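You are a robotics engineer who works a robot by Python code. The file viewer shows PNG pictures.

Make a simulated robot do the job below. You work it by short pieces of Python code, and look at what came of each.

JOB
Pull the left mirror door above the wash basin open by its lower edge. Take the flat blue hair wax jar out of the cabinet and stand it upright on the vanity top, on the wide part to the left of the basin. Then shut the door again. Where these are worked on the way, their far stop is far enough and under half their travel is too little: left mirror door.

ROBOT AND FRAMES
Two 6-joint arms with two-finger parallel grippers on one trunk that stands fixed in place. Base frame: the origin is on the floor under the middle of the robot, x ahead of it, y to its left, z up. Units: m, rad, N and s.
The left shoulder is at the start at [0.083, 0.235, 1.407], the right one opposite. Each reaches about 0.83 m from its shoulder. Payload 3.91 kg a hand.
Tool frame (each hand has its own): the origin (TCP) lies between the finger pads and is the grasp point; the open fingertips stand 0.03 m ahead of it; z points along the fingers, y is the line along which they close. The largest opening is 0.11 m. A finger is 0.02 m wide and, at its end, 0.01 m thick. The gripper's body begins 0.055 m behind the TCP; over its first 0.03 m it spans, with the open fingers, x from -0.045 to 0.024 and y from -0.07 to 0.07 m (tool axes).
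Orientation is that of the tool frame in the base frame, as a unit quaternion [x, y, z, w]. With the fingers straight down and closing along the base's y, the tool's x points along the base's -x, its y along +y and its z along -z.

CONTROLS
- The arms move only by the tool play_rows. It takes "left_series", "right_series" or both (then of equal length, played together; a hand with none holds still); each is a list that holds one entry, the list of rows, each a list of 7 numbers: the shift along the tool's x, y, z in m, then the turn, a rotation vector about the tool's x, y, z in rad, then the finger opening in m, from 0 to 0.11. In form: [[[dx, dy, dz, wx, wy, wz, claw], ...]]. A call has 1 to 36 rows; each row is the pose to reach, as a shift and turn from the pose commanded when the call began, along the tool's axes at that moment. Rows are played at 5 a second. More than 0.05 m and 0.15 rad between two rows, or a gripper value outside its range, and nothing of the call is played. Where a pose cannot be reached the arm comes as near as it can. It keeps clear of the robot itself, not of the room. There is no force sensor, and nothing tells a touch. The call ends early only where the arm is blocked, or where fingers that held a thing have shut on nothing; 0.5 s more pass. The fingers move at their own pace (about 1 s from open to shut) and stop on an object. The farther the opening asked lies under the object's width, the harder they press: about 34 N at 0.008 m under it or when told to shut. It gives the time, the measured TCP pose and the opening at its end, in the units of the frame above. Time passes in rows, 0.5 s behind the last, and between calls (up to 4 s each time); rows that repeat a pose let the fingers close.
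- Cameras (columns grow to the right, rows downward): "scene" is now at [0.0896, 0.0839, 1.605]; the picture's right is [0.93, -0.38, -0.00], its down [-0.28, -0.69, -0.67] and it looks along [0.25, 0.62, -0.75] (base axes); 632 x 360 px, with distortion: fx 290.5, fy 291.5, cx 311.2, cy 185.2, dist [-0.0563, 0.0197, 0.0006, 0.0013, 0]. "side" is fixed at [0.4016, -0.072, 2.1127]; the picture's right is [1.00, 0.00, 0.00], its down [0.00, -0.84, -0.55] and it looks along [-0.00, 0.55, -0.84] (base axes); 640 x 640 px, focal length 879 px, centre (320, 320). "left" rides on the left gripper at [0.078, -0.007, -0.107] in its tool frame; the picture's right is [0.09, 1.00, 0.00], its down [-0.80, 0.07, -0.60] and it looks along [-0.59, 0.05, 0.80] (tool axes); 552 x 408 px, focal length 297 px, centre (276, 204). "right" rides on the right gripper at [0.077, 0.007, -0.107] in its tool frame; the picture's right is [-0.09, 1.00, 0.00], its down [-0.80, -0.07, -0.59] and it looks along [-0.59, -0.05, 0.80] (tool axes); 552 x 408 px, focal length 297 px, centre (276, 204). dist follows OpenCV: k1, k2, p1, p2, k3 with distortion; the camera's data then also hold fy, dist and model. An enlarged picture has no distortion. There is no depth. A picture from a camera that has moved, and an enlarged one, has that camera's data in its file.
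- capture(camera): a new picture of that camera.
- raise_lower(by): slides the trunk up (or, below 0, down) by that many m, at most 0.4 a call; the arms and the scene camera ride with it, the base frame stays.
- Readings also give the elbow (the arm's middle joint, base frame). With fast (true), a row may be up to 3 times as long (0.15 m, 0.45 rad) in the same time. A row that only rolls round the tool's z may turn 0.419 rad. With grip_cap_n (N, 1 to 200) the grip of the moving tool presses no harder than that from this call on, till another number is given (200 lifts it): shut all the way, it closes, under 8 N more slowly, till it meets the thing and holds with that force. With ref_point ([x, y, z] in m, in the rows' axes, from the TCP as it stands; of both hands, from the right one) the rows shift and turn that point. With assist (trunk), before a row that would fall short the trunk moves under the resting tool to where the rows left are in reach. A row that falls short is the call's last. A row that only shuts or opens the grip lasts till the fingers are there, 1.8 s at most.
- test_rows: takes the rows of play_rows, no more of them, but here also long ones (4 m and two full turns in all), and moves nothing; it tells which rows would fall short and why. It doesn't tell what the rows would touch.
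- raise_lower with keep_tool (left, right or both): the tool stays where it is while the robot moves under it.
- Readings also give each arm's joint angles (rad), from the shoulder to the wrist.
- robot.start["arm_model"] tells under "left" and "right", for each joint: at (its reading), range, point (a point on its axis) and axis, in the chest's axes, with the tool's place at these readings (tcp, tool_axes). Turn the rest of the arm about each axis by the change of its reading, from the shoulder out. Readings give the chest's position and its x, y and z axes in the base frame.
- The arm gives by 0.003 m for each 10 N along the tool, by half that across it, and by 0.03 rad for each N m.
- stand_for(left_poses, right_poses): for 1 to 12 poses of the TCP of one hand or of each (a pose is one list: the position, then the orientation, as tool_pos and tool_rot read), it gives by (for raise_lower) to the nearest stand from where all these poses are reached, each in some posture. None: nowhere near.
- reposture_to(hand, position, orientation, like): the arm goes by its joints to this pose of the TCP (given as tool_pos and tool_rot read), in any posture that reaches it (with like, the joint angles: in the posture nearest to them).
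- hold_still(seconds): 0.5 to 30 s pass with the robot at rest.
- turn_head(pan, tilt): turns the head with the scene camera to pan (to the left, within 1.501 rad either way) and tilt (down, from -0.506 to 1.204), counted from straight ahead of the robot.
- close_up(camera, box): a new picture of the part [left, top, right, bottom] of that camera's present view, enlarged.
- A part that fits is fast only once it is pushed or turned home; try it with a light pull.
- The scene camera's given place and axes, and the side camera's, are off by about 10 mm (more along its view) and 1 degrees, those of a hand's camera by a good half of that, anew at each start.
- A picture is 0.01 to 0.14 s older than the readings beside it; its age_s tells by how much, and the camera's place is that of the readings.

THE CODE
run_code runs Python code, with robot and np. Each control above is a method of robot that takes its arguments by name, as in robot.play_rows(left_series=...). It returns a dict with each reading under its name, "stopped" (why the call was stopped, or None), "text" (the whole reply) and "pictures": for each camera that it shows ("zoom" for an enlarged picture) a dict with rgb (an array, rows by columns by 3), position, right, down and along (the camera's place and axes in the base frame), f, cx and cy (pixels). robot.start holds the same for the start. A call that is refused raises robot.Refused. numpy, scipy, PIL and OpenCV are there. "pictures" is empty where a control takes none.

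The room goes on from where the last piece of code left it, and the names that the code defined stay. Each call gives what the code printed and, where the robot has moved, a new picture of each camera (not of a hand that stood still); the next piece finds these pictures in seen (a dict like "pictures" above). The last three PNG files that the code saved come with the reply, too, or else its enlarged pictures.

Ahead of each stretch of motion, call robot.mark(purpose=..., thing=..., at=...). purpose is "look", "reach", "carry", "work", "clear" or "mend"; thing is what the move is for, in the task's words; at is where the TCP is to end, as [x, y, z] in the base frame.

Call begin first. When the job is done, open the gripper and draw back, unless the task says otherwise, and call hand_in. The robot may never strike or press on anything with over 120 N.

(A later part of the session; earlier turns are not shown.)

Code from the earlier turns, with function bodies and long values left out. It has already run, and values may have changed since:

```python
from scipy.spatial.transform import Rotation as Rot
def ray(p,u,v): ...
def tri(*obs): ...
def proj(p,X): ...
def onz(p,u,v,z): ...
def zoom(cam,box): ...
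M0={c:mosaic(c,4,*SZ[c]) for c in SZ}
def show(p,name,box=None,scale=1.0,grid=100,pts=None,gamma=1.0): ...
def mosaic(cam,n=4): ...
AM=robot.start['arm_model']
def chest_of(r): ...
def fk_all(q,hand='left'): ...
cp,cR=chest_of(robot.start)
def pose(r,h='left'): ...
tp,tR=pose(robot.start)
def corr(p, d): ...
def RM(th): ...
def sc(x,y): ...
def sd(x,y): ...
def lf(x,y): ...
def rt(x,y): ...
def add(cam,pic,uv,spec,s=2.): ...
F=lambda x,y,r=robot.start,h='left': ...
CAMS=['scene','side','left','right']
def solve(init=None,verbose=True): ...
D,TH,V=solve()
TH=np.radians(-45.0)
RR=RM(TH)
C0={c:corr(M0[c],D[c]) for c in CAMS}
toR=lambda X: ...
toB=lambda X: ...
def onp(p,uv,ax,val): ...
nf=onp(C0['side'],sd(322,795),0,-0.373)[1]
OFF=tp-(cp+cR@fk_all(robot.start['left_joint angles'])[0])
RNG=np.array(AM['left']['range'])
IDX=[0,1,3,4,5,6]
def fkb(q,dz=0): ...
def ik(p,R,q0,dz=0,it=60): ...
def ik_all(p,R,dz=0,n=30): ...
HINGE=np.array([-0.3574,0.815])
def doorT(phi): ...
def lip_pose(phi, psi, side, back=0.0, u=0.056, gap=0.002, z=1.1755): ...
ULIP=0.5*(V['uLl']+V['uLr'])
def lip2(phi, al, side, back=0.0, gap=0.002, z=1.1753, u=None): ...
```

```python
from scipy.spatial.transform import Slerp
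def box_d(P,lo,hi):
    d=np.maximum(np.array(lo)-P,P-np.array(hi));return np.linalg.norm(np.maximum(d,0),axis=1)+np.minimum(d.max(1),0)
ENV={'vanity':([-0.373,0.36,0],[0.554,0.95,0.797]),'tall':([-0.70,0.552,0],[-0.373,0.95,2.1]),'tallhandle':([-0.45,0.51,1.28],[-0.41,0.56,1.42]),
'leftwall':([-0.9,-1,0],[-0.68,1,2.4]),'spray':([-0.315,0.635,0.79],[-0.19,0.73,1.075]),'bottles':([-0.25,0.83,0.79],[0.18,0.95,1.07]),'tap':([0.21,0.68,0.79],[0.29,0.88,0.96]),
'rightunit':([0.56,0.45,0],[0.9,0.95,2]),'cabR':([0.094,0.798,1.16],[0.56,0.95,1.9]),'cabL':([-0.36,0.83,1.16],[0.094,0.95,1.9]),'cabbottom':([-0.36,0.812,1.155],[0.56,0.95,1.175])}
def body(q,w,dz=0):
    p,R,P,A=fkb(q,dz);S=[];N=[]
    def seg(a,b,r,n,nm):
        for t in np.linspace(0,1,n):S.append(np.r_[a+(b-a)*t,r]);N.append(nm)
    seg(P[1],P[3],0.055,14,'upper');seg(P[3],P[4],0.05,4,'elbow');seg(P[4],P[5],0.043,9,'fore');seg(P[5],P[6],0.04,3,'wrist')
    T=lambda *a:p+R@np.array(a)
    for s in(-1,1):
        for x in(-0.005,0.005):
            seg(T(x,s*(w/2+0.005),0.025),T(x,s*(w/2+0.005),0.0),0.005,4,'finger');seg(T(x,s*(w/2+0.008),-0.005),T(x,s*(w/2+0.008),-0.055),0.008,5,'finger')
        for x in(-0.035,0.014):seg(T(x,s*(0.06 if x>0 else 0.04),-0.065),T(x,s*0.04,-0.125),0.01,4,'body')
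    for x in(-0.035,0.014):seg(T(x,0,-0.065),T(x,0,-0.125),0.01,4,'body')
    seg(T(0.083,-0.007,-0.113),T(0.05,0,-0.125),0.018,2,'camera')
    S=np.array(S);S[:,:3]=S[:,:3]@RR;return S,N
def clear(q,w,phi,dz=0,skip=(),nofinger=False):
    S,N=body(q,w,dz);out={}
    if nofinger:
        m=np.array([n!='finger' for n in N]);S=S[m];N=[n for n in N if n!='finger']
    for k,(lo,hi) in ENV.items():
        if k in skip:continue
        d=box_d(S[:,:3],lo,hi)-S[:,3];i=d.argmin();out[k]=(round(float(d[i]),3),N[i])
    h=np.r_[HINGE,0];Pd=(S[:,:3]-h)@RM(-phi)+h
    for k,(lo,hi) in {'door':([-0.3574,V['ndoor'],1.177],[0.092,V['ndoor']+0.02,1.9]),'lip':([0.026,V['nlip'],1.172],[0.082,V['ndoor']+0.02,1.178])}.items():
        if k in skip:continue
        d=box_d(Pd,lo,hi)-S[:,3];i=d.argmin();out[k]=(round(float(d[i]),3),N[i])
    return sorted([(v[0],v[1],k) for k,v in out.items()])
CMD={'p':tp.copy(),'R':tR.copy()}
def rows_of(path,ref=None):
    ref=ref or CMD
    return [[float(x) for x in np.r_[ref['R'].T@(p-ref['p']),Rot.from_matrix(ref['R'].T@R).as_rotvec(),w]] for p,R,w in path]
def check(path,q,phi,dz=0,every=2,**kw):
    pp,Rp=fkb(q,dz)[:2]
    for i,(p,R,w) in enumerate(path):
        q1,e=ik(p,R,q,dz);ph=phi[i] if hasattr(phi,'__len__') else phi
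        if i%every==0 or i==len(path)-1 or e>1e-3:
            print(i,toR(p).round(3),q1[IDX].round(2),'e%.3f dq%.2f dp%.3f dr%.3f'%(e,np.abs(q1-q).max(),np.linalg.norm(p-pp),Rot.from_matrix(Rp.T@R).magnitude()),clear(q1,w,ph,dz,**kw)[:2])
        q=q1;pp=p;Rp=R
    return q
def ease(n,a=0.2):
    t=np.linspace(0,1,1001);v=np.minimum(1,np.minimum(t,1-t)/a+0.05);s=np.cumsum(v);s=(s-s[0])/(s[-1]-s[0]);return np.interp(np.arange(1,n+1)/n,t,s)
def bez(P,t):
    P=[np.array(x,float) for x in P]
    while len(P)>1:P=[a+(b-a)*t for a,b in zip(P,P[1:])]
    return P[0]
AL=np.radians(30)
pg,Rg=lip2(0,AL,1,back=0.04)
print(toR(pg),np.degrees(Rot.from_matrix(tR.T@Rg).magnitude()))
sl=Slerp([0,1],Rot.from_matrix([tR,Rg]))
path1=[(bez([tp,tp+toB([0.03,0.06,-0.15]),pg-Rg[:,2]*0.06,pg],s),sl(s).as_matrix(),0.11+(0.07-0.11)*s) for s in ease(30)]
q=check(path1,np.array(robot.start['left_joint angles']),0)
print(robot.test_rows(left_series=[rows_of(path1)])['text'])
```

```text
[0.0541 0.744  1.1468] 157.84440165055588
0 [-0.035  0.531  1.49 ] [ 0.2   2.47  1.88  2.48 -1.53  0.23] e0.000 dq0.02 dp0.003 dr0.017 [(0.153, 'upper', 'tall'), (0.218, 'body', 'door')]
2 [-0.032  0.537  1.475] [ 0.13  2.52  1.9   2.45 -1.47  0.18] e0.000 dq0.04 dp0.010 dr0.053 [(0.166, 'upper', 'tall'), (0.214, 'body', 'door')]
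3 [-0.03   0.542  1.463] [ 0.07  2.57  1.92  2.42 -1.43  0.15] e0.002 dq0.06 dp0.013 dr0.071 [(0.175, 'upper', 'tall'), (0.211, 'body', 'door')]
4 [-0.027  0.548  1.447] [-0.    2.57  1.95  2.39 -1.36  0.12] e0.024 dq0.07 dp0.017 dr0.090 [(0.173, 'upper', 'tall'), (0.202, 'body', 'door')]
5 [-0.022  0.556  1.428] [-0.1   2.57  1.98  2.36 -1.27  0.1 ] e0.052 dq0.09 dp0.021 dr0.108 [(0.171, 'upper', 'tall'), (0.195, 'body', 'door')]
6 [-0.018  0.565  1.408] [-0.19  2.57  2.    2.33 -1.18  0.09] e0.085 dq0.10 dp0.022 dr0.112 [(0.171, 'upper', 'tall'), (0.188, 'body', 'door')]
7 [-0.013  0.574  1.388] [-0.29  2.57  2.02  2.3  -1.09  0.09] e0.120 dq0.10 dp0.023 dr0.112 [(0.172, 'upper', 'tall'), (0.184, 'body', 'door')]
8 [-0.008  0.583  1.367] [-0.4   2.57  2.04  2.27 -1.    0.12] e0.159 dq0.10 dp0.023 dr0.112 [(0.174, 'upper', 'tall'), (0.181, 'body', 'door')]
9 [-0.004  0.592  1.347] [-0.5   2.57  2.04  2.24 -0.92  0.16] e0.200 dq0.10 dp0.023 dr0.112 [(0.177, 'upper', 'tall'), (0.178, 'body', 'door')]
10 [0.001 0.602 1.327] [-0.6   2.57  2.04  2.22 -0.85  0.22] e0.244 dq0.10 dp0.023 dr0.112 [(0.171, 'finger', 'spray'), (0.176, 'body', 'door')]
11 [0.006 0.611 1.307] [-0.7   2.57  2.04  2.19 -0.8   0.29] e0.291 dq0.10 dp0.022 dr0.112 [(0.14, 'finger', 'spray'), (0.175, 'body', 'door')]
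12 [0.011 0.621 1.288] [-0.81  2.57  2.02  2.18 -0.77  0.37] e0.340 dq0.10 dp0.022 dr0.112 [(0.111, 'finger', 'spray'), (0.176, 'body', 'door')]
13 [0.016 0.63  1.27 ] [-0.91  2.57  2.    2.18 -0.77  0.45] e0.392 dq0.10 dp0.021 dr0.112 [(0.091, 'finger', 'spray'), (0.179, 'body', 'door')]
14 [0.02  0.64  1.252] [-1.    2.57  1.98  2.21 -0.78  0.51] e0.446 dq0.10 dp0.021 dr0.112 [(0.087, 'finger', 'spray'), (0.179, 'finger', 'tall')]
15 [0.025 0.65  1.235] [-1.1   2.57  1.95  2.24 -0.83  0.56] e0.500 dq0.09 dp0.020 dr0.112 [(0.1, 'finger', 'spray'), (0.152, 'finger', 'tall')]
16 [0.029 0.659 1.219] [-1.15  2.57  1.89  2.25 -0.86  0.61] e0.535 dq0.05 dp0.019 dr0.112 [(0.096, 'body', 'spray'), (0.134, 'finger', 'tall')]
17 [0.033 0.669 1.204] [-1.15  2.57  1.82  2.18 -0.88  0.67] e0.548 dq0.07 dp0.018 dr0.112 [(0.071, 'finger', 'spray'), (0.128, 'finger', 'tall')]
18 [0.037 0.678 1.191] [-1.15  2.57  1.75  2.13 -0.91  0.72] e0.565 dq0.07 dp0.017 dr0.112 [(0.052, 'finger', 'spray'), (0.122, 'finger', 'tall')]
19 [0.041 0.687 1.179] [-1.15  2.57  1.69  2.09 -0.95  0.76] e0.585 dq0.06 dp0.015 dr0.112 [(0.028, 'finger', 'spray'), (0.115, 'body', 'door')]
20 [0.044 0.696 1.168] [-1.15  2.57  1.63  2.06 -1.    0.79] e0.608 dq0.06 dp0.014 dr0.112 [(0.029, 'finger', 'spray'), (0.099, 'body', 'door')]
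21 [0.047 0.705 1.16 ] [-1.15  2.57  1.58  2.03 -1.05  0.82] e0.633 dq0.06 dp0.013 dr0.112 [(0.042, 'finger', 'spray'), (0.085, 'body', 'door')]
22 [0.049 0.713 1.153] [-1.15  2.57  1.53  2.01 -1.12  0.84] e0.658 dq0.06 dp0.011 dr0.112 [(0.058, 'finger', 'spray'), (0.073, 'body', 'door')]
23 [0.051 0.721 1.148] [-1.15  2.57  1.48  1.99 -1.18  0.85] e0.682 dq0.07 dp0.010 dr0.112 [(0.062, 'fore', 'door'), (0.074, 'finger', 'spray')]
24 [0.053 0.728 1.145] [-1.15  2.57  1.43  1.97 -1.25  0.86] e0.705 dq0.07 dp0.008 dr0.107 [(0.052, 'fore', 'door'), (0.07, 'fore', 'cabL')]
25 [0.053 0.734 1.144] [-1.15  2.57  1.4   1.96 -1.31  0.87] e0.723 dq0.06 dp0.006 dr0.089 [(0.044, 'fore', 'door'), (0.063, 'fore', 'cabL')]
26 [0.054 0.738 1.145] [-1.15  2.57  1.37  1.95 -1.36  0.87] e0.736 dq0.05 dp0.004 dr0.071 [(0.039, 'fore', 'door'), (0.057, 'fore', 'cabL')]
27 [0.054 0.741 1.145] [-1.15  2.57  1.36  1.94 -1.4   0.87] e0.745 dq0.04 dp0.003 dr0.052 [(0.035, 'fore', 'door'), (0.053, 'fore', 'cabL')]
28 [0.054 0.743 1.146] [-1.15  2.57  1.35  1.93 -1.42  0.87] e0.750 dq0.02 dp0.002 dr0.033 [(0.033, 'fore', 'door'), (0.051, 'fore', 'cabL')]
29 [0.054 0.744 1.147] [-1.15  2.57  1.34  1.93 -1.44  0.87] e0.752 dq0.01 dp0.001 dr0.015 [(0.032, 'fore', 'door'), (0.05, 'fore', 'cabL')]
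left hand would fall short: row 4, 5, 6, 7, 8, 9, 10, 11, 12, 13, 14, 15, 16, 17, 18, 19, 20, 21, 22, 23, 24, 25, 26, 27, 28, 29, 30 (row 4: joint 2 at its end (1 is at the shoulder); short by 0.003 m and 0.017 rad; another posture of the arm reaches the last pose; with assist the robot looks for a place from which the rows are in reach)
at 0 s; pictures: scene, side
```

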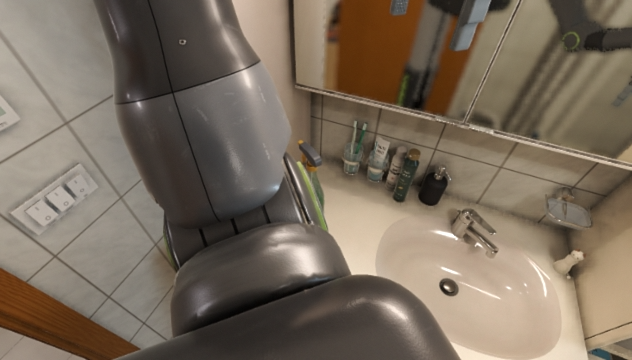

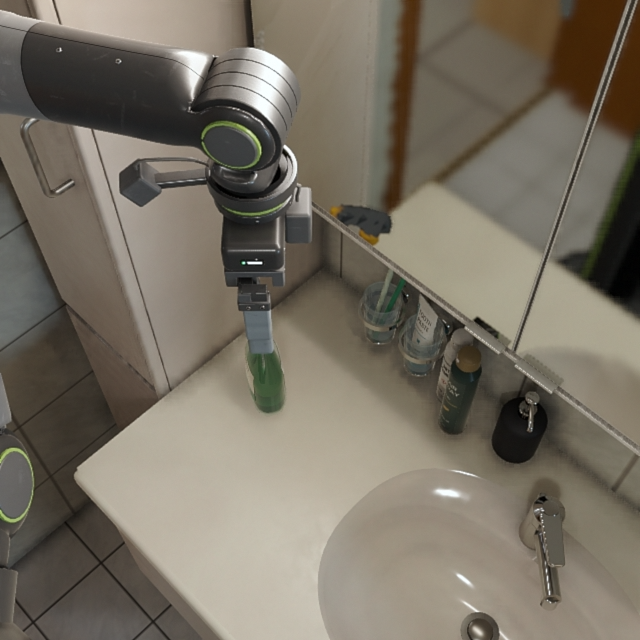

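```python
q0=np.array(robot.start['left_joint angles'])
for back in(0.05,0.10,0.15):
    pg,Rg=lip2(0,AL,1,back=back)
    qg,e=ik(pg,Rg,[0.22,0.41,0,1.31,-1.89,-0.89,-1.04]);print(back,qg,e)
    for s in np.linspace(0,1,15):
        q=q0+(qg-q0)*s;p,R,P,_=fkb(q);d=(pg-tp)/np.linalg.norm(pg-tp);off=(p-tp)-d*np.clip((p-tp)@d,0,np.linalg.norm(pg-tp))
        print('  ',round(s,2),toR(p).round(3),'z',toR(R[:,2]).round(2),'off %.3f'%np.linalg.norm(off),clear(q,0.11,0)[:2])
```

```text
0.05 [ 0.1328  0.3351  0.      1.3828 -1.9642 -0.9213 -1.0367] 5.276791291387623e-05
   0.0 [-0.036  0.53   1.492] z [ 0.  0. -1.] off 0.000 [(0.151, 'upper', 'tall'), (0.219, 'body', 'door')]
   0.07 [-0.057  0.601  1.473] z [-0.    0.2  -0.98] off 0.061 [(0.111, 'upper', 'tall'), (0.152, 'finger', 'door')]
   0.14 [-0.077  0.668  1.453] z [-0.01  0.38 -0.93] off 0.117 [(0.077, 'upper', 'tall'), (0.081, 'finger', 'door')]
   0.21 [-0.096  0.729  1.433] z [-0.04  0.54 -0.84] off 0.169 [(0.018, 'finger', 'door'), (0.037, 'finger', 'cabL')]
   0.29 [-0.114  0.781  1.412] z [-0.07  0.68 -0.73] off 0.213 [(-0.017, 'finger', 'door'), (-0.014, 'finger', 'cabL')]
   0.36 [-0.13   0.824  1.389] z [-0.12  0.79 -0.6 ] off 0.247 [(-0.053, 'finger', 'cabL'), (-0.016, 'finger', 'door')]
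   0.43 [-0.143  0.855  1.364] z [-0.18  0.87 -0.46] off 0.271 [(-0.065, 'finger', 'cabL'), (-0.02, 'body', 'door')]
   0.5 [-0.152  0.874  1.338] z [-0.24  0.92 -0.32] off 0.283 [(-0.067, 'finger', 'cabL'), (-0.019, 'body', 'door')]
   0.57 [-0.153  0.883  1.309] z [-0.28  0.94 -0.17] off 0.282 [(-0.067, 'finger', 'cabL'), (-0.019, 'body', 'door')]
   0.64 [-0.145  0.88   1.28 ] z [-0.31  0.95 -0.03] off 0.268 [(-0.065, 'finger', 'cabL'), (-0.02, 'body', 'door')]
   0.71 [-0.127  0.867  1.25 ] z [-0.31  0.94  0.11] off 0.240 [(-0.065, 'finger', 'cabL'), (-0.019, 'body', 'door')]
   0.79 [-0.097  0.846  1.221] z [-0.28  0.93  0.24] off 0.198 [(-0.049, 'finger', 'cabL'), (-0.017, 'finger', 'door')]
   0.86 [-0.057  0.816  1.193] z [-0.22  0.91  0.35] off 0.144 [(-0.018, 'finger', 'cabL'), (-0.014, 'finger', 'cabbottom')]
   0.93 [-0.006  0.779  1.166] z [-0.12  0.89  0.44] off 0.077 [(0.001, 'finger', 'lip'), (0.002, 'finger', 'door')]
   1.0 [0.054 0.735 1.142] z [0.   0.87 0.5 ] off 0.000 [(0.035, 'finger', 'cabR'), (0.048, 'finger', 'cabbottom')]
0.1 [ 0.0524  0.2505  0.      1.4256 -2.0666 -0.9533 -1.0038] 2.455571766747045e-06
   0.0 [-0.036  0.53   1.492] z [ 0.  0. -1.] off 0.000 [(0.151, 'upper', 'tall'), (0.219, 'body', 'door')]
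   0.07 [-0.058  0.602  1.469] z [-0.01  0.19 -0.98] off 0.065 [(0.11, 'upper', 'tall'), (0.151, 'finger', 'door')]
   0.14 [-0.079  0.669  1.446] z [-0.03  0.37 -0.93] off 0.126 [(0.075, 'upper', 'tall'), (0.08, 'finger', 'door')]
   0.21 [-0.098  0.73   1.421] z [-0.05  0.53 -0.85] off 0.180 [(0.018, 'finger', 'door'), (0.036, 'finger', 'cabL')]
   0.29 [-0.116  0.781  1.396] z [-0.09  0.67 -0.74] off 0.226 [(-0.017, 'finger', 'door'), (-0.014, 'finger', 'cabL')]
   0.36 [-0.132  0.822  1.368] z [-0.14  0.78 -0.61] off 0.262 [(-0.051, 'finger', 'cabL'), (-0.017, 'finger', 'door')]
   0.43 [-0.145  0.851  1.34 ] z [-0.2   0.86 -0.47] off 0.286 [(-0.064, 'finger', 'cabL'), (-0.02, 'body', 'door')]
   0.5 [-0.153  0.867  1.31 ] z [-0.25  0.91 -0.33] off 0.297 [(-0.063, 'finger', 'cabL'), (-0.017, 'body', 'door')]
   0.57 [-0.153  0.871  1.279] z [-0.3   0.94 -0.18] off 0.295 [(-0.063, 'finger', 'cabL'), (-0.019, 'body', 'door')]
   0.64 [-0.145  0.863  1.248] z [-0.32  0.95 -0.03] off 0.278 [(-0.065, 'finger', 'cabL'), (-0.017, 'finger', 'door')]
   0.71 [-0.127  0.845  1.218] z [-0.32  0.94  0.11] off 0.248 [(-0.052, 'finger', 'cabL'), (-0.018, 'finger', 'door')]
   0.79 [-0.097  0.818  1.189] z [-0.29  0.93  0.24] off 0.204 [(-0.022, 'finger', 'cabL'), (-0.016, 'finger', 'door')]
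   0.86 [-0.056  0.783  1.162] z [-0.22  0.91  0.35] off 0.148 [(-0.004, 'finger', 'door'), (0.008, 'finger', 'cabbottom')]
   0.93 [-0.006  0.741  1.138] z [-0.12  0.89  0.44] off 0.079 [(0.029, 'finger', 'lip'), (0.041, 'finger', 'cabbottom')]
   1.0 [0.054 0.692 1.117] z [0.   0.87 0.5 ] off 0.000 [(0.084, 'finger', 'cabR'), (0.095, 'finger', 'cabbottom')]
0.15 [-0.0227  0.1622  0.      1.4436 -2.1844 -0.9908 -0.9507] 1.36170788050669e-05
   0.0 [-0.036  0.53   1.492] z [ 0.  0. -1.] off 0.000 [(0.151, 'upper', 'tall'), (0.219, 'body', 'door')]
   0.07 [-0.06   0.603  1.466] z [-0.02  0.19 -0.98] off 0.071 [(0.108, 'upper', 'tall'), (0.15, 'finger', 'door')]
   0.14 [-0.081  0.671  1.439] z [-0.04  0.37 -0.93] off 0.136 [(0.072, 'upper', 'tall'), (0.078, 'finger', 'door')]
   0.21 [-0.102  0.732  1.41 ] z [-0.07  0.53 -0.85] off 0.194 [(0.016, 'finger', 'door'), (0.034, 'finger', 'cabL')]
   0.29 [-0.12   0.782  1.38 ] z [-0.11  0.66 -0.74] off 0.242 [(-0.017, 'finger', 'door'), (-0.015, 'finger', 'cabL')]
   0.36 [-0.137  0.821  1.349] z [-0.17  0.77 -0.62] off 0.279 [(-0.051, 'finger', 'cabL'), (-0.017, 'finger', 'door')]
   0.43 [-0.151  0.847  1.316] z [-0.22  0.85 -0.48] off 0.304 [(-0.065, 'finger', 'cabL'), (-0.018, 'body', 'door')]
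   0.5 [-0.159  0.86   1.282] z [-0.28  0.9  -0.33] off 0.315 [(-0.064, 'finger', 'cabL'), (-0.017, 'body', 'door')]
   0.57 [-0.16   0.859  1.249] z [-0.33  0.93 -0.18] off 0.311 [(-0.064, 'finger', 'cabL'), (-0.017, 'body', 'door')]
   0.64 [-0.151  0.847  1.216] z [-0.35  0.94 -0.03] off 0.293 [(-0.057, 'finger', 'cabL'), (-0.016, 'finger', 'door')]
   0.71 [-0.132  0.823  1.185] z [-0.35  0.93  0.11] off 0.260 [(-0.03, 'finger', 'cabL'), (-0.015, 'finger', 'door')]
   0.79 [-0.102  0.79   1.157] z [-0.31  0.92  0.24] off 0.214 [(-0.013, 'finger', 'door'), (0.005, 'finger', 'cabL')]
   0.86 [-0.06   0.75   1.131] z [-0.23  0.91  0.35] off 0.154 [(0.03, 'finger', 'cabbottom'), (0.032, 'finger', 'door')]
   0.93 [-0.007  0.702  1.109] z [-0.13  0.89  0.44] off 0.082 [(0.076, 'finger', 'lip'), (0.082, 'finger', 'cabbottom')]
   1.0 [0.054 0.649 1.092] z [0.   0.87 0.5 ] off 0.000 [(0.134, 'finger', 'cabR'), (0.142, 'body', 'tap')]
at 0 s; pictures: none, as the robot has not moved
```

```python
from scipy.optimize import minimize
pg,Rg=lip2(0,AL,1,back=0.04)
qg,e=ik(pg,Rg,[0.22,0.41,0,1.31,-1.89,-0.89,-1.04])
def cost(x):
    qv=np.array([x[0],1.05,0,x[1],x[2],x[3],x[4]]);c=0;pp,Rp=tp,tR
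    for s in np.linspace(0,1,9)[1:]:
        q=q0+(qv-q0)*s;p,R,P,_=fkb(q);c+=np.linalg.norm(p-pp)+0.1*Rot.from_matrix(Rp.T@R).magnitude();pp,Rp=p,R
        c+=20*max(0,toR(p)[1]-0.65)**2
    c+=np.linalg.norm(pg-Rg[:,2]*0.05-pp)+0.1*Rot.from_matrix(Rp.T@Rg).magnitude()+0.02*(np.linalg.norm(qv-q0)+np.linalg.norm(qg-qv))
    return c
o=minimize(cost,[0,2.2,0,-1.2,-0.5],bounds=[(-1,2),(1,2.35),(-2.7,2.7),(-1.9,-0.5),(-2.9,2.9)]);x=o.x
qv=np.array([x[0],1.05,0,x[1],x[2],x[3],x[4]]);print(qv,o.fun)
for s in np.linspace(0,1,11):
    q=q0+(qv-q0)*s;p,R,P,_=fkb(q)
    print('  ',round(s,2),toR(p).round(3),'z',toR(R[:,2]).round(2),'x',toR(R[:,0]).round(2),'elb',toR(P[3]).round(2),clear(q,0.11,0)[:2])
pv,Rv=fkb(qv)[:2]
sl=Slerp([0,1],Rot.from_matrix([Rv,Rg]));print(Rot.from_matrix(Rv.T@Rg).magnitude())
path1=[(bez([pv,pg-Rg[:,2]*0.06,pg],s),sl(s).as_matrix(),0.11+(0.07-0.11)*s) for s in ease(22)]
q=check(path1,qv,0)
```

```text
[ 0.3403  1.05    0.      1.9081  1.0987 -1.9     0.1632] 0.8713370700816095
   0.0 [-0.036  0.53   1.492] z [ 0.  0. -1.] x [-0.71 -0.71 -0.  ] elb [-0.28  0.37  1.68] [(0.151, 'upper', 'tall'), (0.219, 'body', 'door')]
   0.1 [-0.052  0.554  1.468] z [-0.    0.01 -1.  ] x [-0.74 -0.67 -0.01] elb [-0.3   0.4   1.64] [(0.115, 'upper', 'tall'), (0.195, 'body', 'door')]
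   0.2 [-0.064  0.576  1.441] z [ 0.    0.02 -1.  ] x [-0.77 -0.64 -0.01] elb [-0.31  0.43  1.61] [(0.083, 'upper', 'tall'), (0.169, 'upper', 'tallhandle')]
   0.3 [-0.07   0.597  1.411] z [ 0.01  0.03 -1.  ] x [-0.79 -0.61 -0.02] elb [-0.32  0.45  1.56] [(0.056, 'upper', 'tall'), (0.123, 'upper', 'tallhandle')]
   0.4 [-0.072  0.615  1.38 ] z [ 0.01  0.05 -1.  ] x [-0.81 -0.59 -0.04] elb [-0.33  0.47  1.52] [(0.035, 'upper', 'tall'), (0.079, 'upper', 'tallhandle')]
   0.5 [-0.069  0.63   1.347] z [ 0.03  0.06 -1.  ] x [-0.82 -0.57 -0.06] elb [-0.33  0.49  1.47] [(0.021, 'upper', 'tall'), (0.046, 'upper', 'tallhandle')]
   0.6 [-0.061  0.642  1.313] z [ 0.04  0.08 -1.  ] x [-0.83 -0.55 -0.08] elb [-0.32  0.5   1.43] [(0.015, 'upper', 'tall'), (0.034, 'upper', 'tallhandle')]
   0.7 [-0.048  0.65   1.28 ] z [ 0.05  0.1  -0.99] x [-0.84 -0.54 -0.1 ] elb [-0.31  0.51  1.38] [(0.019, 'upper', 'tall'), (0.046, 'upper', 'tallhandle')]
   0.8 [-0.031  0.654  1.248] z [ 0.07  0.11 -0.99] x [-0.84 -0.53 -0.12] elb [-0.29  0.52  1.34] [(0.033, 'upper', 'tall'), (0.063, 'upper', 'tallhandle')]
   0.9 [-0.01   0.655  1.218] z [ 0.08  0.13 -0.99] x [-0.84 -0.52 -0.14] elb [-0.27  0.52  1.29] [(0.054, 'upper', 'tall'), (0.086, 'upper', 'tallhandle')]
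   1.0 [0.013 0.651 1.19 ] z [ 0.1   0.14 -0.99] x [-0.84 -0.53 -0.16] elb [-0.24  0.51  1.25] [(0.081, 'upper', 'tall'), (0.094, 'finger', 'lip')]
2.677941068818155
0 [0.014 0.651 1.189] [ 0.35  1.03  1.91  1.06 -1.93  0.14] e0.000 dq0.03 dp0.002 dr0.025 [(0.086, 'upper', 'tall'), (0.093, 'finger', 'lip')]
2 [0.018 0.656 1.181] [ 0.4   0.91  1.91  0.84 -2.01  0.  ] e0.026 dq0.14 dp0.006 dr0.092 [(0.074, 'finger', 'lip'), (0.086, 'finger', 'cabbottom')]
3 [0.022 0.66  1.175] [ 0.43  0.81  1.91  0.63 -2.01 -0.15] e0.060 dq0.21 dp0.008 dr0.126 [(0.057, 'finger', 'lip'), (0.071, 'finger', 'cabbottom')]
4 [0.026 0.665 1.168] [ 0.45  0.7   1.9   0.35 -2.01 -0.36] e0.085 dq0.28 dp0.009 dr0.148 [(0.044, 'finger', 'lip'), (0.056, 'finger', 'door')]
5 [0.029 0.67  1.163] [ 0.46  0.6   1.89  0.06 -2.01 -0.58] e0.087 dq0.29 dp0.008 dr0.149 [(0.037, 'finger', 'lip'), (0.049, 'finger', 'door')]
6 [0.033 0.674 1.157] [ 0.45  0.51  1.86 -0.2  -2.01 -0.79] e0.068 dq0.26 dp0.008 dr0.149 [(0.037, 'finger', 'lip'), (0.05, 'finger', 'door')]
7 [0.036 0.679 1.153] [ 0.43  0.43  1.83 -0.42 -2.01 -0.95] e0.035 dq0.22 dp0.007 dr0.149 [(0.043, 'finger', 'lip'), (0.057, 'finger', 'cabbottom')]
8 [0.039 0.684 1.149] [ 0.41  0.36  1.8  -0.61 -2.   -1.07] e0.000 dq0.19 dp0.007 dr0.149 [(0.053, 'finger', 'lip'), (0.067, 'finger', 'cabbottom')]
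10 [0.044 0.695 1.143] [ 0.36  0.26  1.73 -0.9  -1.75 -1.21] e0.000 dq0.14 dp0.006 dr0.149 [(0.048, 'finger', 'lip'), (0.061, 'finger', 'cabR')]
12 [0.048 0.705 1.139] [ 0.3   0.21  1.65 -1.14 -1.51 -1.27] e0.000 dq0.12 dp0.006 dr0.149 [(0.043, 'finger', 'lip'), (0.049, 'finger', 'cabR')]
14 [0.051 0.716 1.138] [ 0.25  0.21  1.57 -1.36 -1.29 -1.26] e0.000 dq0.11 dp0.006 dr0.149 [(0.04, 'finger', 'cabR'), (0.04, 'finger', 'lip')]
16 [0.053 0.727 1.14 ] [ 0.2   0.24  1.49 -1.58 -1.11 -1.2 ] e0.000 dq0.11 dp0.006 dr0.149 [(0.034, 'finger', 'cabR'), (0.036, 'finger', 'lip')]
18 [0.054 0.737 1.143] [ 0.17  0.3   1.41 -1.8  -0.98 -1.11] e0.000 dq0.10 dp0.005 dr0.125 [(0.029, 'finger', 'cabR'), (0.034, 'finger', 'lip')]
20 [0.054 0.743 1.146] [ 0.15  0.34  1.38 -1.93 -0.92 -1.05] e0.000 dq0.05 dp0.003 dr0.058 [(0.026, 'finger', 'cabR'), (0.032, 'finger', 'lip')]
21 [0.054 0.744 1.147] [ 0.15  0.35  1.37 -1.95 -0.92 -1.04] e0.000 dq0.02 dp0.001 dr0.024 [(0.025, 'finger', 'cabR'), (0.032, 'finger', 'lip')]
at 0 s; pictures: none, as the robot has not moved
```

```python
robot.mark(purpose='look',thing='left mirror door',at=[float(x) for x in tp])
r=robot.turn_head(pan=1.15,tilt=0.25);print(r['text'])
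M1=mosaic('scene');C1=corr(M1,D['scene'])
P=fkb(np.array(r['left_joint angles']))[2]
show(M1,'a.png',None,0.55,200,[proj(C1,X) for X in list(P[3:])+[toB([-0.373,0.552,z]) for z in(1.3,1.4,1.5,1.6,1.7,1.8)]+[toB([V['uh'],V['ndoor'],z]) for z in(1.178,1.4,1.6,1.8)]+[toB([V['ue'],V['ndoor'],z]) for z in(1.178,1.4,1.6,1.8)]])
```

```text
time_s: 1.4
left_tool_pos: [0.3498, 0.3999, 1.4923]
left_tool_rot: [0.0, 1.0, 0.0, 0.0]
left_width: 0.1101
left_joint angles: [0.211, 2.461, 0.0, 1.874, 2.482, -1.536, 0.241]
left_elbow: [0.0593, 0.4551, 1.6795]
right_tool_pos: [0.6425, -0.234, 1.1171]
right_tool_rot: [0.0, 1.0, -0.002, -0.001]
right_width: 0.11
right_joint angles: [0.853, 0.199, 0.0, 1.192, 0.239, -2.023, 0.145]
right_elbow: [0.371, -0.2699, 1.1971]
trunk travel left (down, up): [-0.902, 0.038]
chest position: [0.0054, 0.0021, 1.4069]
chest axes: [[1.0, 0.0, -0.0037], [0.0, 1.0, -0.001], [0.0037, 0.001, 1.0]]
head pan, tilt: [1.148, 0.248]
at 1 s; pictures: scene, side, a.png
```

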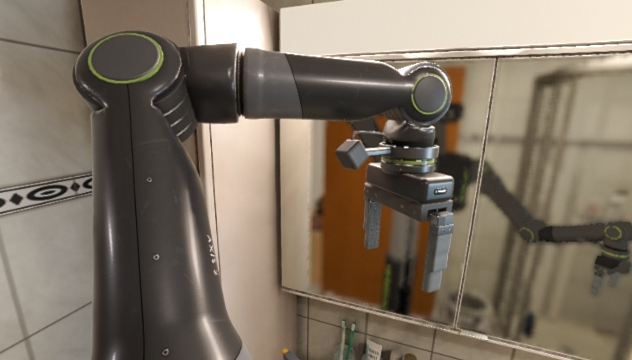

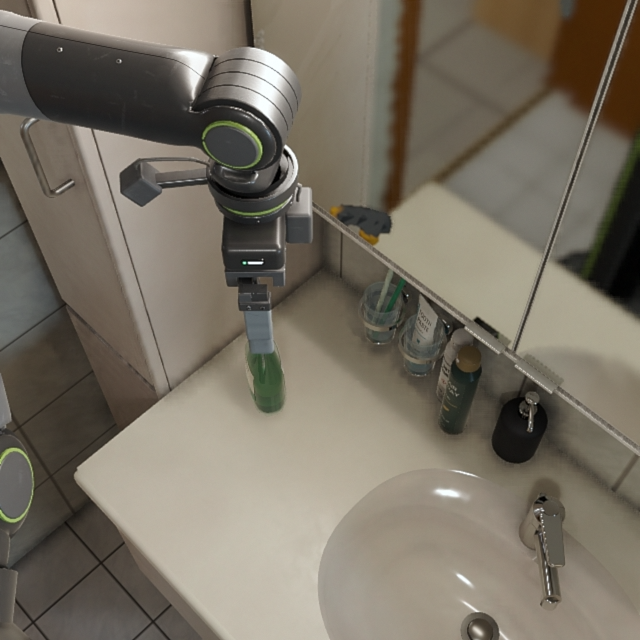

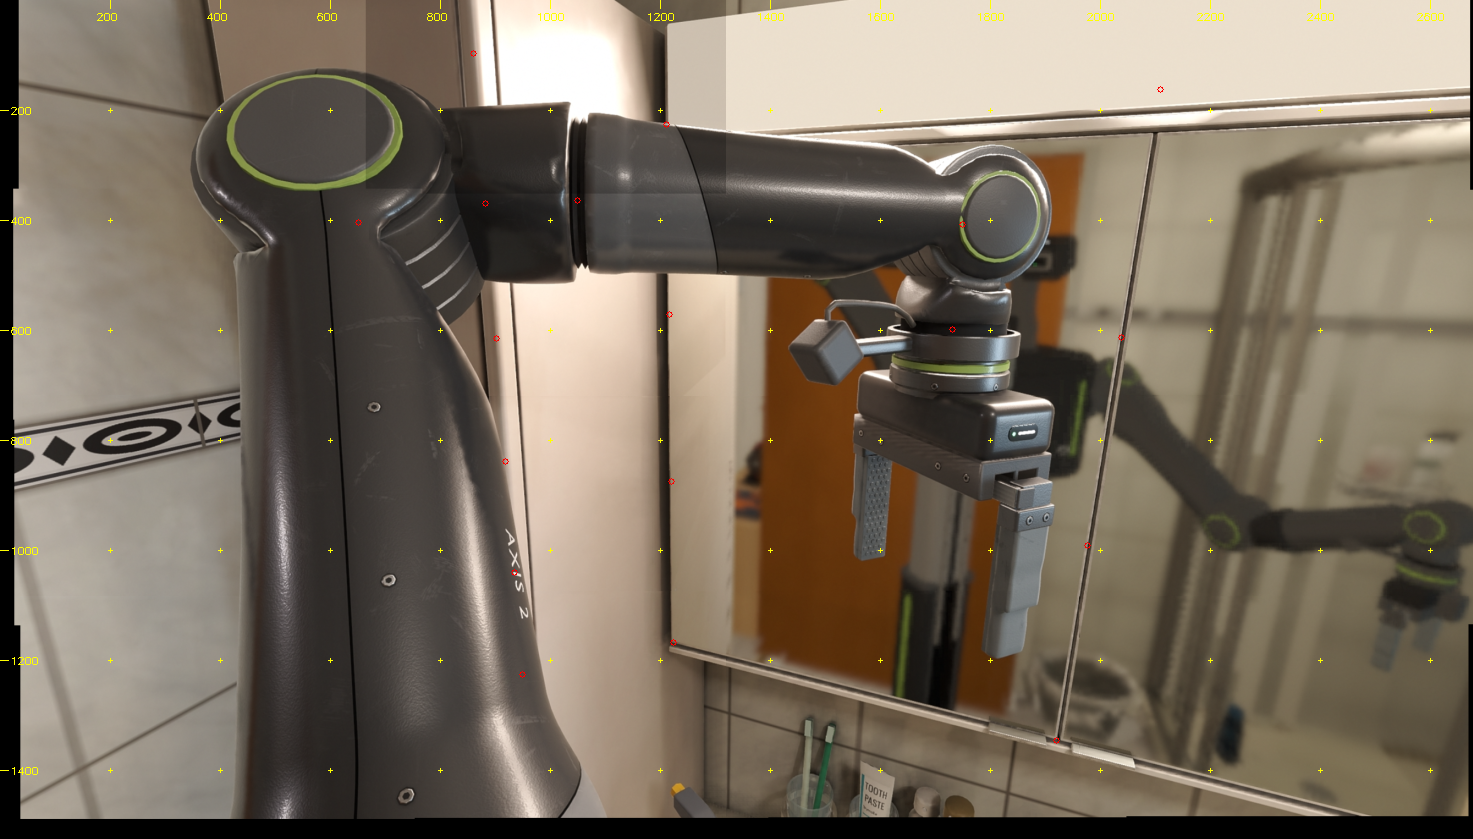

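```python
q0=np.array(r['left_joint angles'])
def cost(x):
    qv=np.array([x[0],x[5],0,x[1],x[2],x[3],x[4]]);c=0;pp,Rp=tp,tR
    for s in np.linspace(0,1,9)[1:]:
        q=q0+(qv-q0)*s;p,R,P,_=fkb(q);c+=np.hypot(np.linalg.norm(p-pp),0.15*Rot.from_matrix(Rp.T@R).magnitude());pp,Rp=p,R
        c+=40*max(0,toR(p)[1]-0.66)**2+40*max(0,1.15-p[2])**2
        c+=300*max(0,0.085-box_d(toR(P[3])[None],*ENV['tall'])[0])**2
    c+=np.hypot(np.linalg.norm(pg-pp),0.15*Rot.from_matrix(Rp.T@Rg).magnitude())+0.02*(np.linalg.norm(qv-q0)+np.linalg.norm(qg-qv))
    return c
for q2 in((0.9,1.05),(0.3,0.6)):
  o=minimize(cost,[0,2.2,-0.3,-1.2,-0.5,q2[1]],bounds=[(-1,2),(1,2.4),(-2.7,2.7),(-1.8,-0.5),(-2.9,2.9),q2]);x=o.x
  qv=np.array([x[0],x[5],0,x[1],x[2],x[3],x[4]]);print(qv,o.fun)
  for s in np.linspace(0,1,11):
    q=q0+(qv-q0)*s;p,R,P,_=fkb(q)
    print('  ',round(s,2),toR(p).round(3),'z',toR(R[:,2]).round(2),'x',toR(R[:,0]).round(2),'elb',toR(P[3]).round(2),clear(q,0.11,0)[:2])
  pv,Rv=fkb(qv)[:2];print(Rot.from_matrix(Rv.T@Rg).magnitude())
```

```text
[-0.2581  1.05    0.      2.4    -0.067  -1.5125 -0.9186] 0.905253243227968
   0.0 [-0.036  0.53   1.492] z [-0.  0. -1.] x [-0.71 -0.71 -0.  ] elb [-0.28  0.37  1.68] [(0.152, 'upper', 'tall'), (0.219, 'body', 'door')]
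   0.1 [-0.06   0.567  1.444] z [-0.09  0.07 -0.99] x [-0.82 -0.57  0.04] elb [-0.29  0.41  1.64] [(0.113, 'upper', 'tall'), (0.183, 'finger', 'door')]
   0.2 [-0.077  0.599  1.397] z [-0.16  0.15 -0.98] x [-0.91 -0.41  0.08] elb [-0.3   0.44  1.61] [(0.08, 'upper', 'tall'), (0.147, 'finger', 'door')]
   0.3 [-0.089  0.624  1.351] z [-0.19  0.25 -0.95] x [-0.96 -0.24  0.13] elb [-0.32  0.46  1.56] [(0.053, 'upper', 'tall'), (0.118, 'finger', 'door')]
   0.4 [-0.094  0.644  1.309] z [-0.19  0.35 -0.92] x [-0.98 -0.06  0.18] elb [-0.33  0.48  1.52] [(0.034, 'upper', 'tall'), (0.077, 'upper', 'tallhandle')]
   0.5 [-0.093  0.657  1.271] z [-0.17  0.46 -0.87] x [-0.97  0.09  0.23] elb [-0.34  0.48  1.47] [(0.022, 'upper', 'tall'), (0.036, 'upper', 'tallhandle')]
   0.6 [-0.087  0.664  1.24 ] z [-0.12  0.56 -0.82] x [-0.93  0.22  0.29] elb [-0.34  0.48  1.42] [(0.015, 'upper', 'tallhandle'), (0.018, 'upper', 'tall')]
   0.7 [-0.08   0.665  1.216] z [-0.07  0.66 -0.75] x [-0.88  0.31  0.35] elb [-0.35  0.48  1.37] [(0.013, 'upper', 'tallhandle'), (0.023, 'upper', 'tall')]
   0.8 [-0.073  0.66   1.2  ] z [-0.02  0.75 -0.66] x [-0.84  0.35  0.42] elb [-0.35  0.46  1.32] [(0.019, 'upper', 'tallhandle'), (0.038, 'upper', 'tall')]
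   0.9 [-0.069  0.65   1.193] z [ 0.01  0.83 -0.55] x [-0.8   0.34  0.5 ] elb [-0.36  0.44  1.28] [(0.035, 'upper', 'tallhandle'), (0.06, 'upper', 'tall')]
   1.0 [-0.07   0.636  1.195] z [ 0.02  0.9  -0.43] x [-0.77  0.29  0.57] elb [-0.35  0.41  1.23] [(0.07, 'upper', 'tallhandle'), (0.09, 'upper', 'tall')]
1.292147260472741
[ 0.19    0.6     0.      2.3806 -0.1608 -1.8    -1.4445] 0.9528037152662686
   0.0 [-0.036  0.53   1.492] z [-0.  0. -1.] x [-0.71 -0.71 -0.  ] elb [-0.28  0.37  1.68] [(0.152, 'upper', 'tall'), (0.219, 'body', 'door')]
   0.1 [-0.061  0.566  1.447] z [-0.06  0.07 -1.  ] x [-0.86 -0.51  0.02] elb [-0.3   0.41  1.63] [(0.104, 'upper', 'tall'), (0.181, 'finger', 'door')]
   0.2 [-0.074  0.599  1.401] z [-0.09  0.15 -0.98] x [-0.96 -0.29  0.04] elb [-0.32  0.45  1.58] [(0.065, 'upper', 'tall'), (0.14, 'upper', 'tallhandle')]
   0.3 [-0.075  0.626  1.357] z [-0.09  0.25 -0.96] x [-1.   -0.06  0.08] elb [-0.33  0.47  1.52] [(0.036, 'upper', 'tall'), (0.081, 'upper', 'tallhandle')]
   0.4 [-0.066  0.647  1.317] z [-0.06  0.36 -0.93] x [-0.98  0.15  0.12] elb [-0.33  0.49  1.46] [(0.018, 'upper', 'tall'), (0.037, 'upper', 'tallhandle')]
   0.5 [-0.048  0.661  1.283] z [-0.01  0.47 -0.88] x [-0.93  0.31  0.18] elb [-0.32  0.5   1.4 ] [(0.014, 'upper', 'tall'), (0.032, 'upper', 'tallhandle')]
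   0.6 [-0.026  0.667  1.257] z [ 0.04  0.57 -0.82] x [-0.87  0.42  0.25] elb [-0.31  0.51  1.33] [(0.024, 'upper', 'tall'), (0.047, 'upper', 'tallhandle')]
   0.7 [-0.002  0.667  1.241] z [ 0.09  0.67 -0.74] x [-0.81  0.48  0.33] elb [-0.29  0.5   1.27] [(0.047, 'upper', 'tall'), (0.069, 'upper', 'tallhandle')]
   0.8 [0.018 0.661 1.232] z [ 0.12  0.75 -0.65] x [-0.78  0.48  0.41] elb [-0.26  0.48  1.22] [(0.079, 'upper', 'tall'), (0.092, 'finger', 'cabR')]
   0.9 [0.032 0.649 1.23 ] z [ 0.12  0.82 -0.56] x [-0.76  0.43  0.48] elb [-0.22  0.46  1.17] [(0.102, 'finger', 'cabR'), (0.113, 'finger', 'door')]
   1.0 [0.037 0.631 1.232] z [ 0.07  0.87 -0.48] x [-0.76  0.36  0.54] elb [-0.19  0.43  1.13] [(0.12, 'finger', 'cabR'), (0.132, 'finger', 'door')]
1.3484443270235105
at 1 s; pictures: none, as the robot has not moved
```

```python
qv=np.array([0.0,0.8,0,2.32,-0.2,-1.55,-1.05])
for s in np.linspace(0,1,16):
    q=q0+(qv-q0)*s;p,R,P,_=fkb(q)
    print('  ',round(s,2),toR(p).round(3),'z',toR(R[:,2]).round(2),'elb',toR(P[3]).round(2),clear(q,0.11,0)[:3])
pv,Rv=fkb(qv)[:2]
sl=Slerp([0,1],Rot.from_matrix([Rv,Rg]));print(Rot.from_matrix(Rv.T@Rg).magnitude())
path1=[(bez([pv,pg-Rg[:,2]*0.03,pg],s),sl(s).as_matrix(),0.11+(0.07-0.11)*s) for s in ease(14)]
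q=check(path1,qv,0)
print(ik_all(pv,Rv))
```

```text
0.0 [-0.036  0.53   1.492] z [-0.  0. -1.] elb [-0.28  0.37  1.68] [(0.152, 'upper', 'tall'), (0.219, 'body', 'door'), (0.237, 'body', 'cabL')]
   0.07 [-0.052  0.558  1.462] z [-0.04  0.05 -1.  ] elb [-0.29  0.4   1.65] [(0.122, 'upper', 'tall'), (0.193, 'finger', 'door'), (0.212, 'finger', 'cabL')]
   0.13 [-0.065  0.583  1.432] z [-0.08  0.11 -0.99] elb [-0.3   0.42  1.62] [(0.095, 'upper', 'tall'), (0.164, 'finger', 'door'), (0.183, 'finger', 'cabL')]
   0.2 [-0.073  0.607  1.402] z [-0.1   0.18 -0.98] elb [-0.31  0.44  1.59] [(0.071, 'upper', 'tall'), (0.139, 'finger', 'door'), (0.154, 'upper', 'tallhandle')]
   0.27 [-0.077  0.628  1.373] z [-0.1   0.25 -0.96] elb [-0.32  0.46  1.56] [(0.052, 'upper', 'tall'), (0.115, 'finger', 'door'), (0.117, 'upper', 'tallhandle')]
   0.33 [-0.078  0.646  1.345] z [-0.1   0.32 -0.94] elb [-0.33  0.47  1.52] [(0.036, 'upper', 'tall'), (0.082, 'upper', 'tallhandle'), (0.096, 'finger', 'door')]
   0.4 [-0.075  0.661  1.319] z [-0.08  0.4  -0.91] elb [-0.33  0.48  1.49] [(0.024, 'upper', 'tall'), (0.05, 'upper', 'tallhandle'), (0.08, 'finger', 'door')]
   0.47 [-0.069  0.673  1.295] z [-0.06  0.48 -0.88] elb [-0.33  0.49  1.45] [(0.017, 'upper', 'tall'), (0.028, 'upper', 'tallhandle'), (0.068, 'finger', 'door')]
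   0.53 [-0.06   0.682  1.274] z [-0.03  0.55 -0.84] elb [-0.33  0.5   1.41] [(0.014, 'upper', 'tall'), (0.023, 'upper', 'tallhandle'), (0.061, 'finger', 'door')]
   0.6 [-0.05   0.688  1.256] z [ 0.01  0.62 -0.78] elb [-0.33  0.5   1.37] [(0.016, 'upper', 'tall'), (0.026, 'upper', 'tallhandle'), (0.057, 'finger', 'door')]
   0.67 [-0.04   0.691  1.242] z [ 0.04  0.69 -0.72] elb [-0.33  0.49  1.33] [(0.022, 'upper', 'tall'), (0.031, 'upper', 'tallhandle'), (0.057, 'finger', 'door')]
   0.73 [-0.03   0.691  1.232] z [ 0.06  0.75 -0.66] elb [-0.32  0.48  1.29] [(0.032, 'upper', 'tall'), (0.04, 'upper', 'tallhandle'), (0.06, 'finger', 'door')]
   0.8 [-0.022  0.688  1.225] z [ 0.08  0.81 -0.58] elb [-0.31  0.47  1.26] [(0.046, 'upper', 'tall'), (0.054, 'upper', 'tallhandle'), (0.067, 'finger', 'door')]
   0.87 [-0.016  0.683  1.221] z [ 0.08  0.86 -0.51] elb [-0.3   0.46  1.22] [(0.065, 'upper', 'tall'), (0.076, 'finger', 'door'), (0.081, 'upper', 'tallhandle')]
   0.93 [-0.013  0.675  1.22 ] z [ 0.06  0.9  -0.43] elb [-0.29  0.44  1.19] [(0.087, 'finger', 'door'), (0.087, 'upper', 'tall'), (0.103, 'finger', 'cabR')]
   1.0 [-0.013  0.665  1.222] z [ 0.03  0.94 -0.35] elb [-0.27  0.42  1.16] [(0.1, 'finger', 'door'), (0.113, 'finger', 'cabR'), (0.113, 'upper', 'tall')]
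1.3520257561946891
0 [-0.01   0.667  1.219] [ 0.    0.76  2.3  -0.25 -1.53 -1.1 ] e0.000 dq0.05 dp0.005 dr0.027 [(0.099, 'finger', 'door'), (0.11, 'finger', 'cabR')]
2 [0.006 0.68  1.197] [ 0.02  0.56  2.18 -0.51 -1.37 -1.3 ] e0.000 dq0.16 dp0.018 dr0.109 [(0.09, 'finger', 'door'), (0.091, 'finger', 'cabR')]
4 [0.024 0.696 1.174] [ 0.04  0.4   2.   -0.82 -1.15 -1.38] e0.000 dq0.15 dp0.016 dr0.118 [(0.07, 'finger', 'lip'), (0.071, 'finger', 'cabR')]
6 [0.037 0.711 1.158] [ 0.06  0.33  1.82 -1.12 -0.99 -1.34] e0.000 dq0.15 dp0.012 dr0.118 [(0.054, 'finger', 'lip'), (0.056, 'finger', 'cabR')]
8 [0.047 0.724 1.148] [ 0.09  0.31  1.65 -1.43 -0.91 -1.23] e0.000 dq0.15 dp0.009 dr0.118 [(0.043, 'finger', 'cabR'), (0.044, 'finger', 'lip')]
10 [0.053 0.736 1.145] [ 0.12  0.32  1.49 -1.73 -0.9  -1.11] e0.000 dq0.14 dp0.006 dr0.118 [(0.033, 'finger', 'cabR'), (0.038, 'finger', 'lip')]
12 [0.054 0.743 1.146] [ 0.15  0.35  1.38 -1.92 -0.91 -1.05] e0.000 dq0.07 dp0.003 dr0.069 [(0.026, 'finger', 'cabR'), (0.033, 'finger', 'lip')]
13 [0.054 0.744 1.147] [ 0.15  0.35  1.37 -1.95 -0.91 -1.04] e0.000 dq0.03 dp0.001 dr0.027 [(0.025, 'finger', 'cabR'), (0.032, 'finger', 'lip')]
[array([-0.  ,  0.8 ,  0.  ,  2.32, -0.2 , -1.55, -1.05])]
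at 1 s; pictures: none, as the robot has not moved
```

```python
qv=np.array([0.0,0.8,0,2.36,-0.15,-1.68,-1.05])
print(min(clear(q0+(qv-q0)*s,0.11,0,skip=('tall','tallhandle'))[0] for s in np.linspace(0,1,30)))
pv,Rv=fkb(qv)[:2]
L=lambda a:[float(x) for x in a]
robot.mark(purpose='reach',thing='lower edge of the left mirror door',at=L(lip2(0,AL,1)[0]))
r=robot.reposture_to(hand='left',position=L(pv),orientation=L(Rot.from_matrix(Rv).as_quat()),like=L(qv))
print(r['text']);print(pv,Rot.from_matrix(Rv).as_quat())
CMD={'p':pv.copy(),'R':Rot.from_matrix(Rv).as_matrix()}
```

```text
(0.069, 'finger', 'door')
Traceback (most recent call last):
  File "code17", line 6, in <module>
    r=robot.reposture_to(hand='left',position=L(pv),orientation=L(Rot.from_matrix(Rv).as_quat()),like=L(qv))
Refused: it found no way there; nothing moved
at 1 s; pictures: scene, side
```

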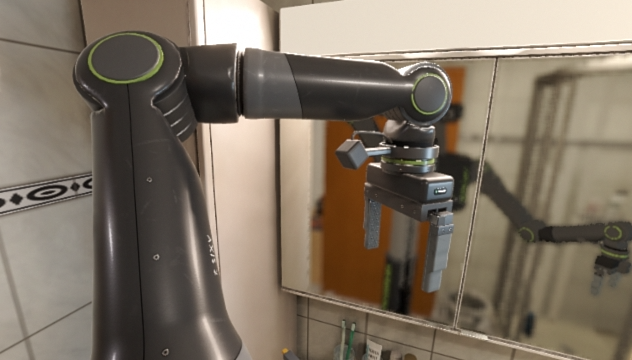

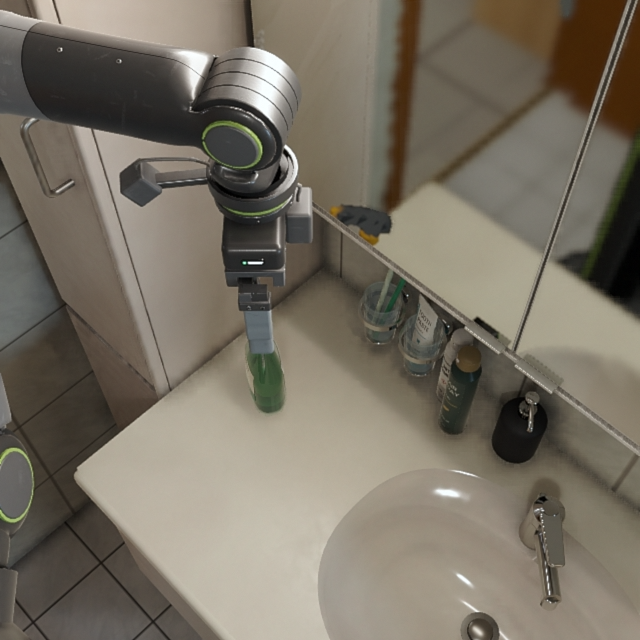

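```python
def P7(p,R): return L(p)+L(Rot.from_matrix(R).as_quat())
def jpath(qa,qb,ss,w=0.11): return [(fkb(qa+(qb-qa)*s)[0],Rot.from_matrix(fkb(qa+(qb-qa)*s)[1]).as_matrix(),w) for s in ss]
pj=jpath(q0,qv,np.linspace(0,1,25)[1:])
t=robot.test_rows(left_series=[rows_of(pj)]);print(t)
for i in(3,7,11,15,19,23):
    print(i,robot.stand_for(left_poses=[P7(*pj[i][:2])])['text'])
print('lip',robot.stand_for(left_poses=[P7(*lip2(np.radians(a),AL,1)) for a in(0,10,20,30,40,50,60,70,75)])['text'])
```

```text
{'stopped': None, 'text': 'left hand would fall short: row 20, 21, 22, 23, 24 (row 20: joint 2 at its end (1 is at the shoulder); short by 0.009 m and 0.07 rad; another posture of the arm reaches the last pose; with assist the robot looks for a place from which the rows are in reach)', 'left hand would fall short': 'row 20, 21, 22, 23, 24 (row 20: joint 2 at its end (1 is at the shoulder); short by 0.009 m and 0.07 rad; another posture of the arm reaches the last pose; with assist the robot looks for a place from which the rows are in reach)', 'pictures': {}}
3 by: 0.0
7 by: 0.0
11 by: 0.0
15 by: 0.0
19 by: 0.0
23 by: 0.0
lip by: 0.0
at 1 s; pictures: scene, side
```

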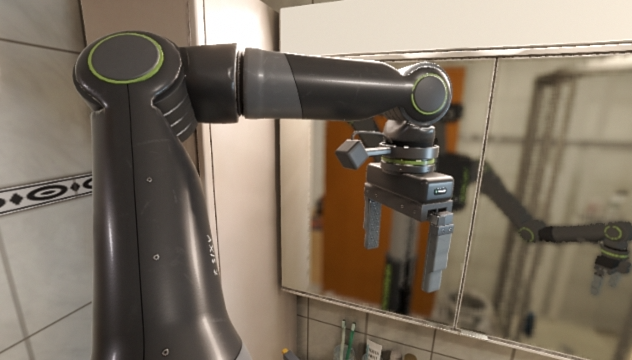

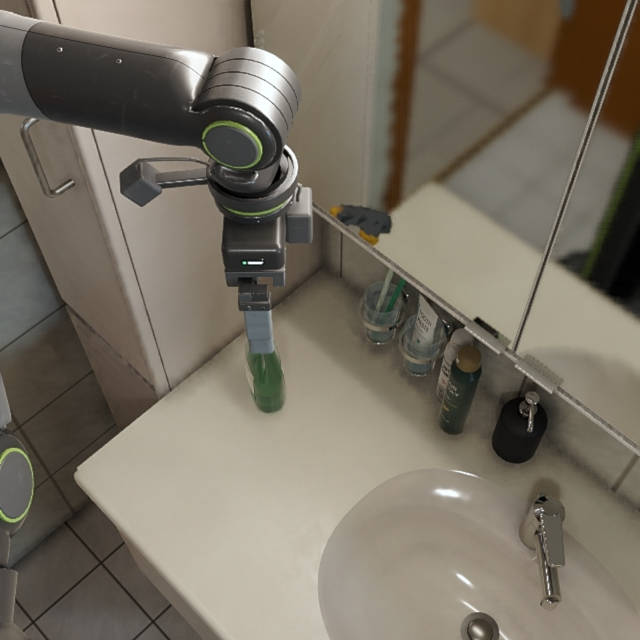

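```python
cands=[[0.0,0.8,0,2.25,0.0,-1.65,-0.9],[0.0,1.0,0,2.25,0.1,-1.55,-0.8],[0.0,1.0,0,2.1,0.4,-1.55,-0.6],[0.05,1.2,0,2.1,0.6,-1.55,-0.5],[0.1,1.05,0,1.95,0.8,-1.6,-0.4]]
done=False
for c in cands:
    qv=np.array(c);ss=np.linspace(0,1,30)
    c1=min(clear(q0+(qv-q0)*s,0.11,0,skip=('tall','tallhandle'))[0] for s in ss);c2=min(clear(q0+(qv-q0)*s,0.11,0)[0] for s in ss)
    pv,Rv=fkb(qv)[:2];print(c,toR(pv),c1,c2)
    if c1[0]<0.05 or c2[0]<0.012:continue
    try:
        r=robot.reposture_to(hand='left',position=L(pv),orientation=L(Rot.from_matrix(Rv).as_quat()),like=L(qv))
    except robot.Refused as e: print('refused',e);continue
    print(r['text']);print(pv,Rot.from_matrix(Rv).as_quat());CMD={'p':pv.copy(),'R':Rot.from_matrix(Rv).as_matrix()};done=True;break
```

```text
[0.0, 0.8, 0, 2.25, 0.0, -1.65, -0.9] [-0.0214  0.6588  1.1677] (0.062, 'finger', 'door') (0.014, 'upper', 'tall')
time_s: 5.9
left_tool_pos: [0.4506, 0.4804, 1.1674]
left_tool_rot: [0.486, 0.743, 0.452, 0.082]
left_width: 0.1101
left_joint angles: [0.0, 0.799, 0.0, 2.246, -0.002, -1.644, -0.899]
left_elbow: [0.0989, 0.4852, 1.1642]
right_tool_pos: [0.6427, -0.2333, 1.1165]
right_tool_rot: [0.0, 1.0, -0.002, -0.001]
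right_width: 0.11
right_joint angles: [0.852, 0.197, 0.0, 1.19, 0.237, -2.019, 0.145]
right_elbow: [0.3692, -0.2684, 1.2027]
trunk travel left (down, up): [-0.902, 0.038]
chest position: [0.0049, 0.0011, 1.4076]
chest axes: [[1.0, 0.0, -0.0039], [0.0, 1.0, -0.0011], [0.0039, 0.0011, 1.0]]
head pan, tilt: [1.148, 0.248]
[0.4507 0.481  1.1677] [0.4864 0.7423 0.4534 0.0833]
at 6 s; pictures: scene, left, side
```

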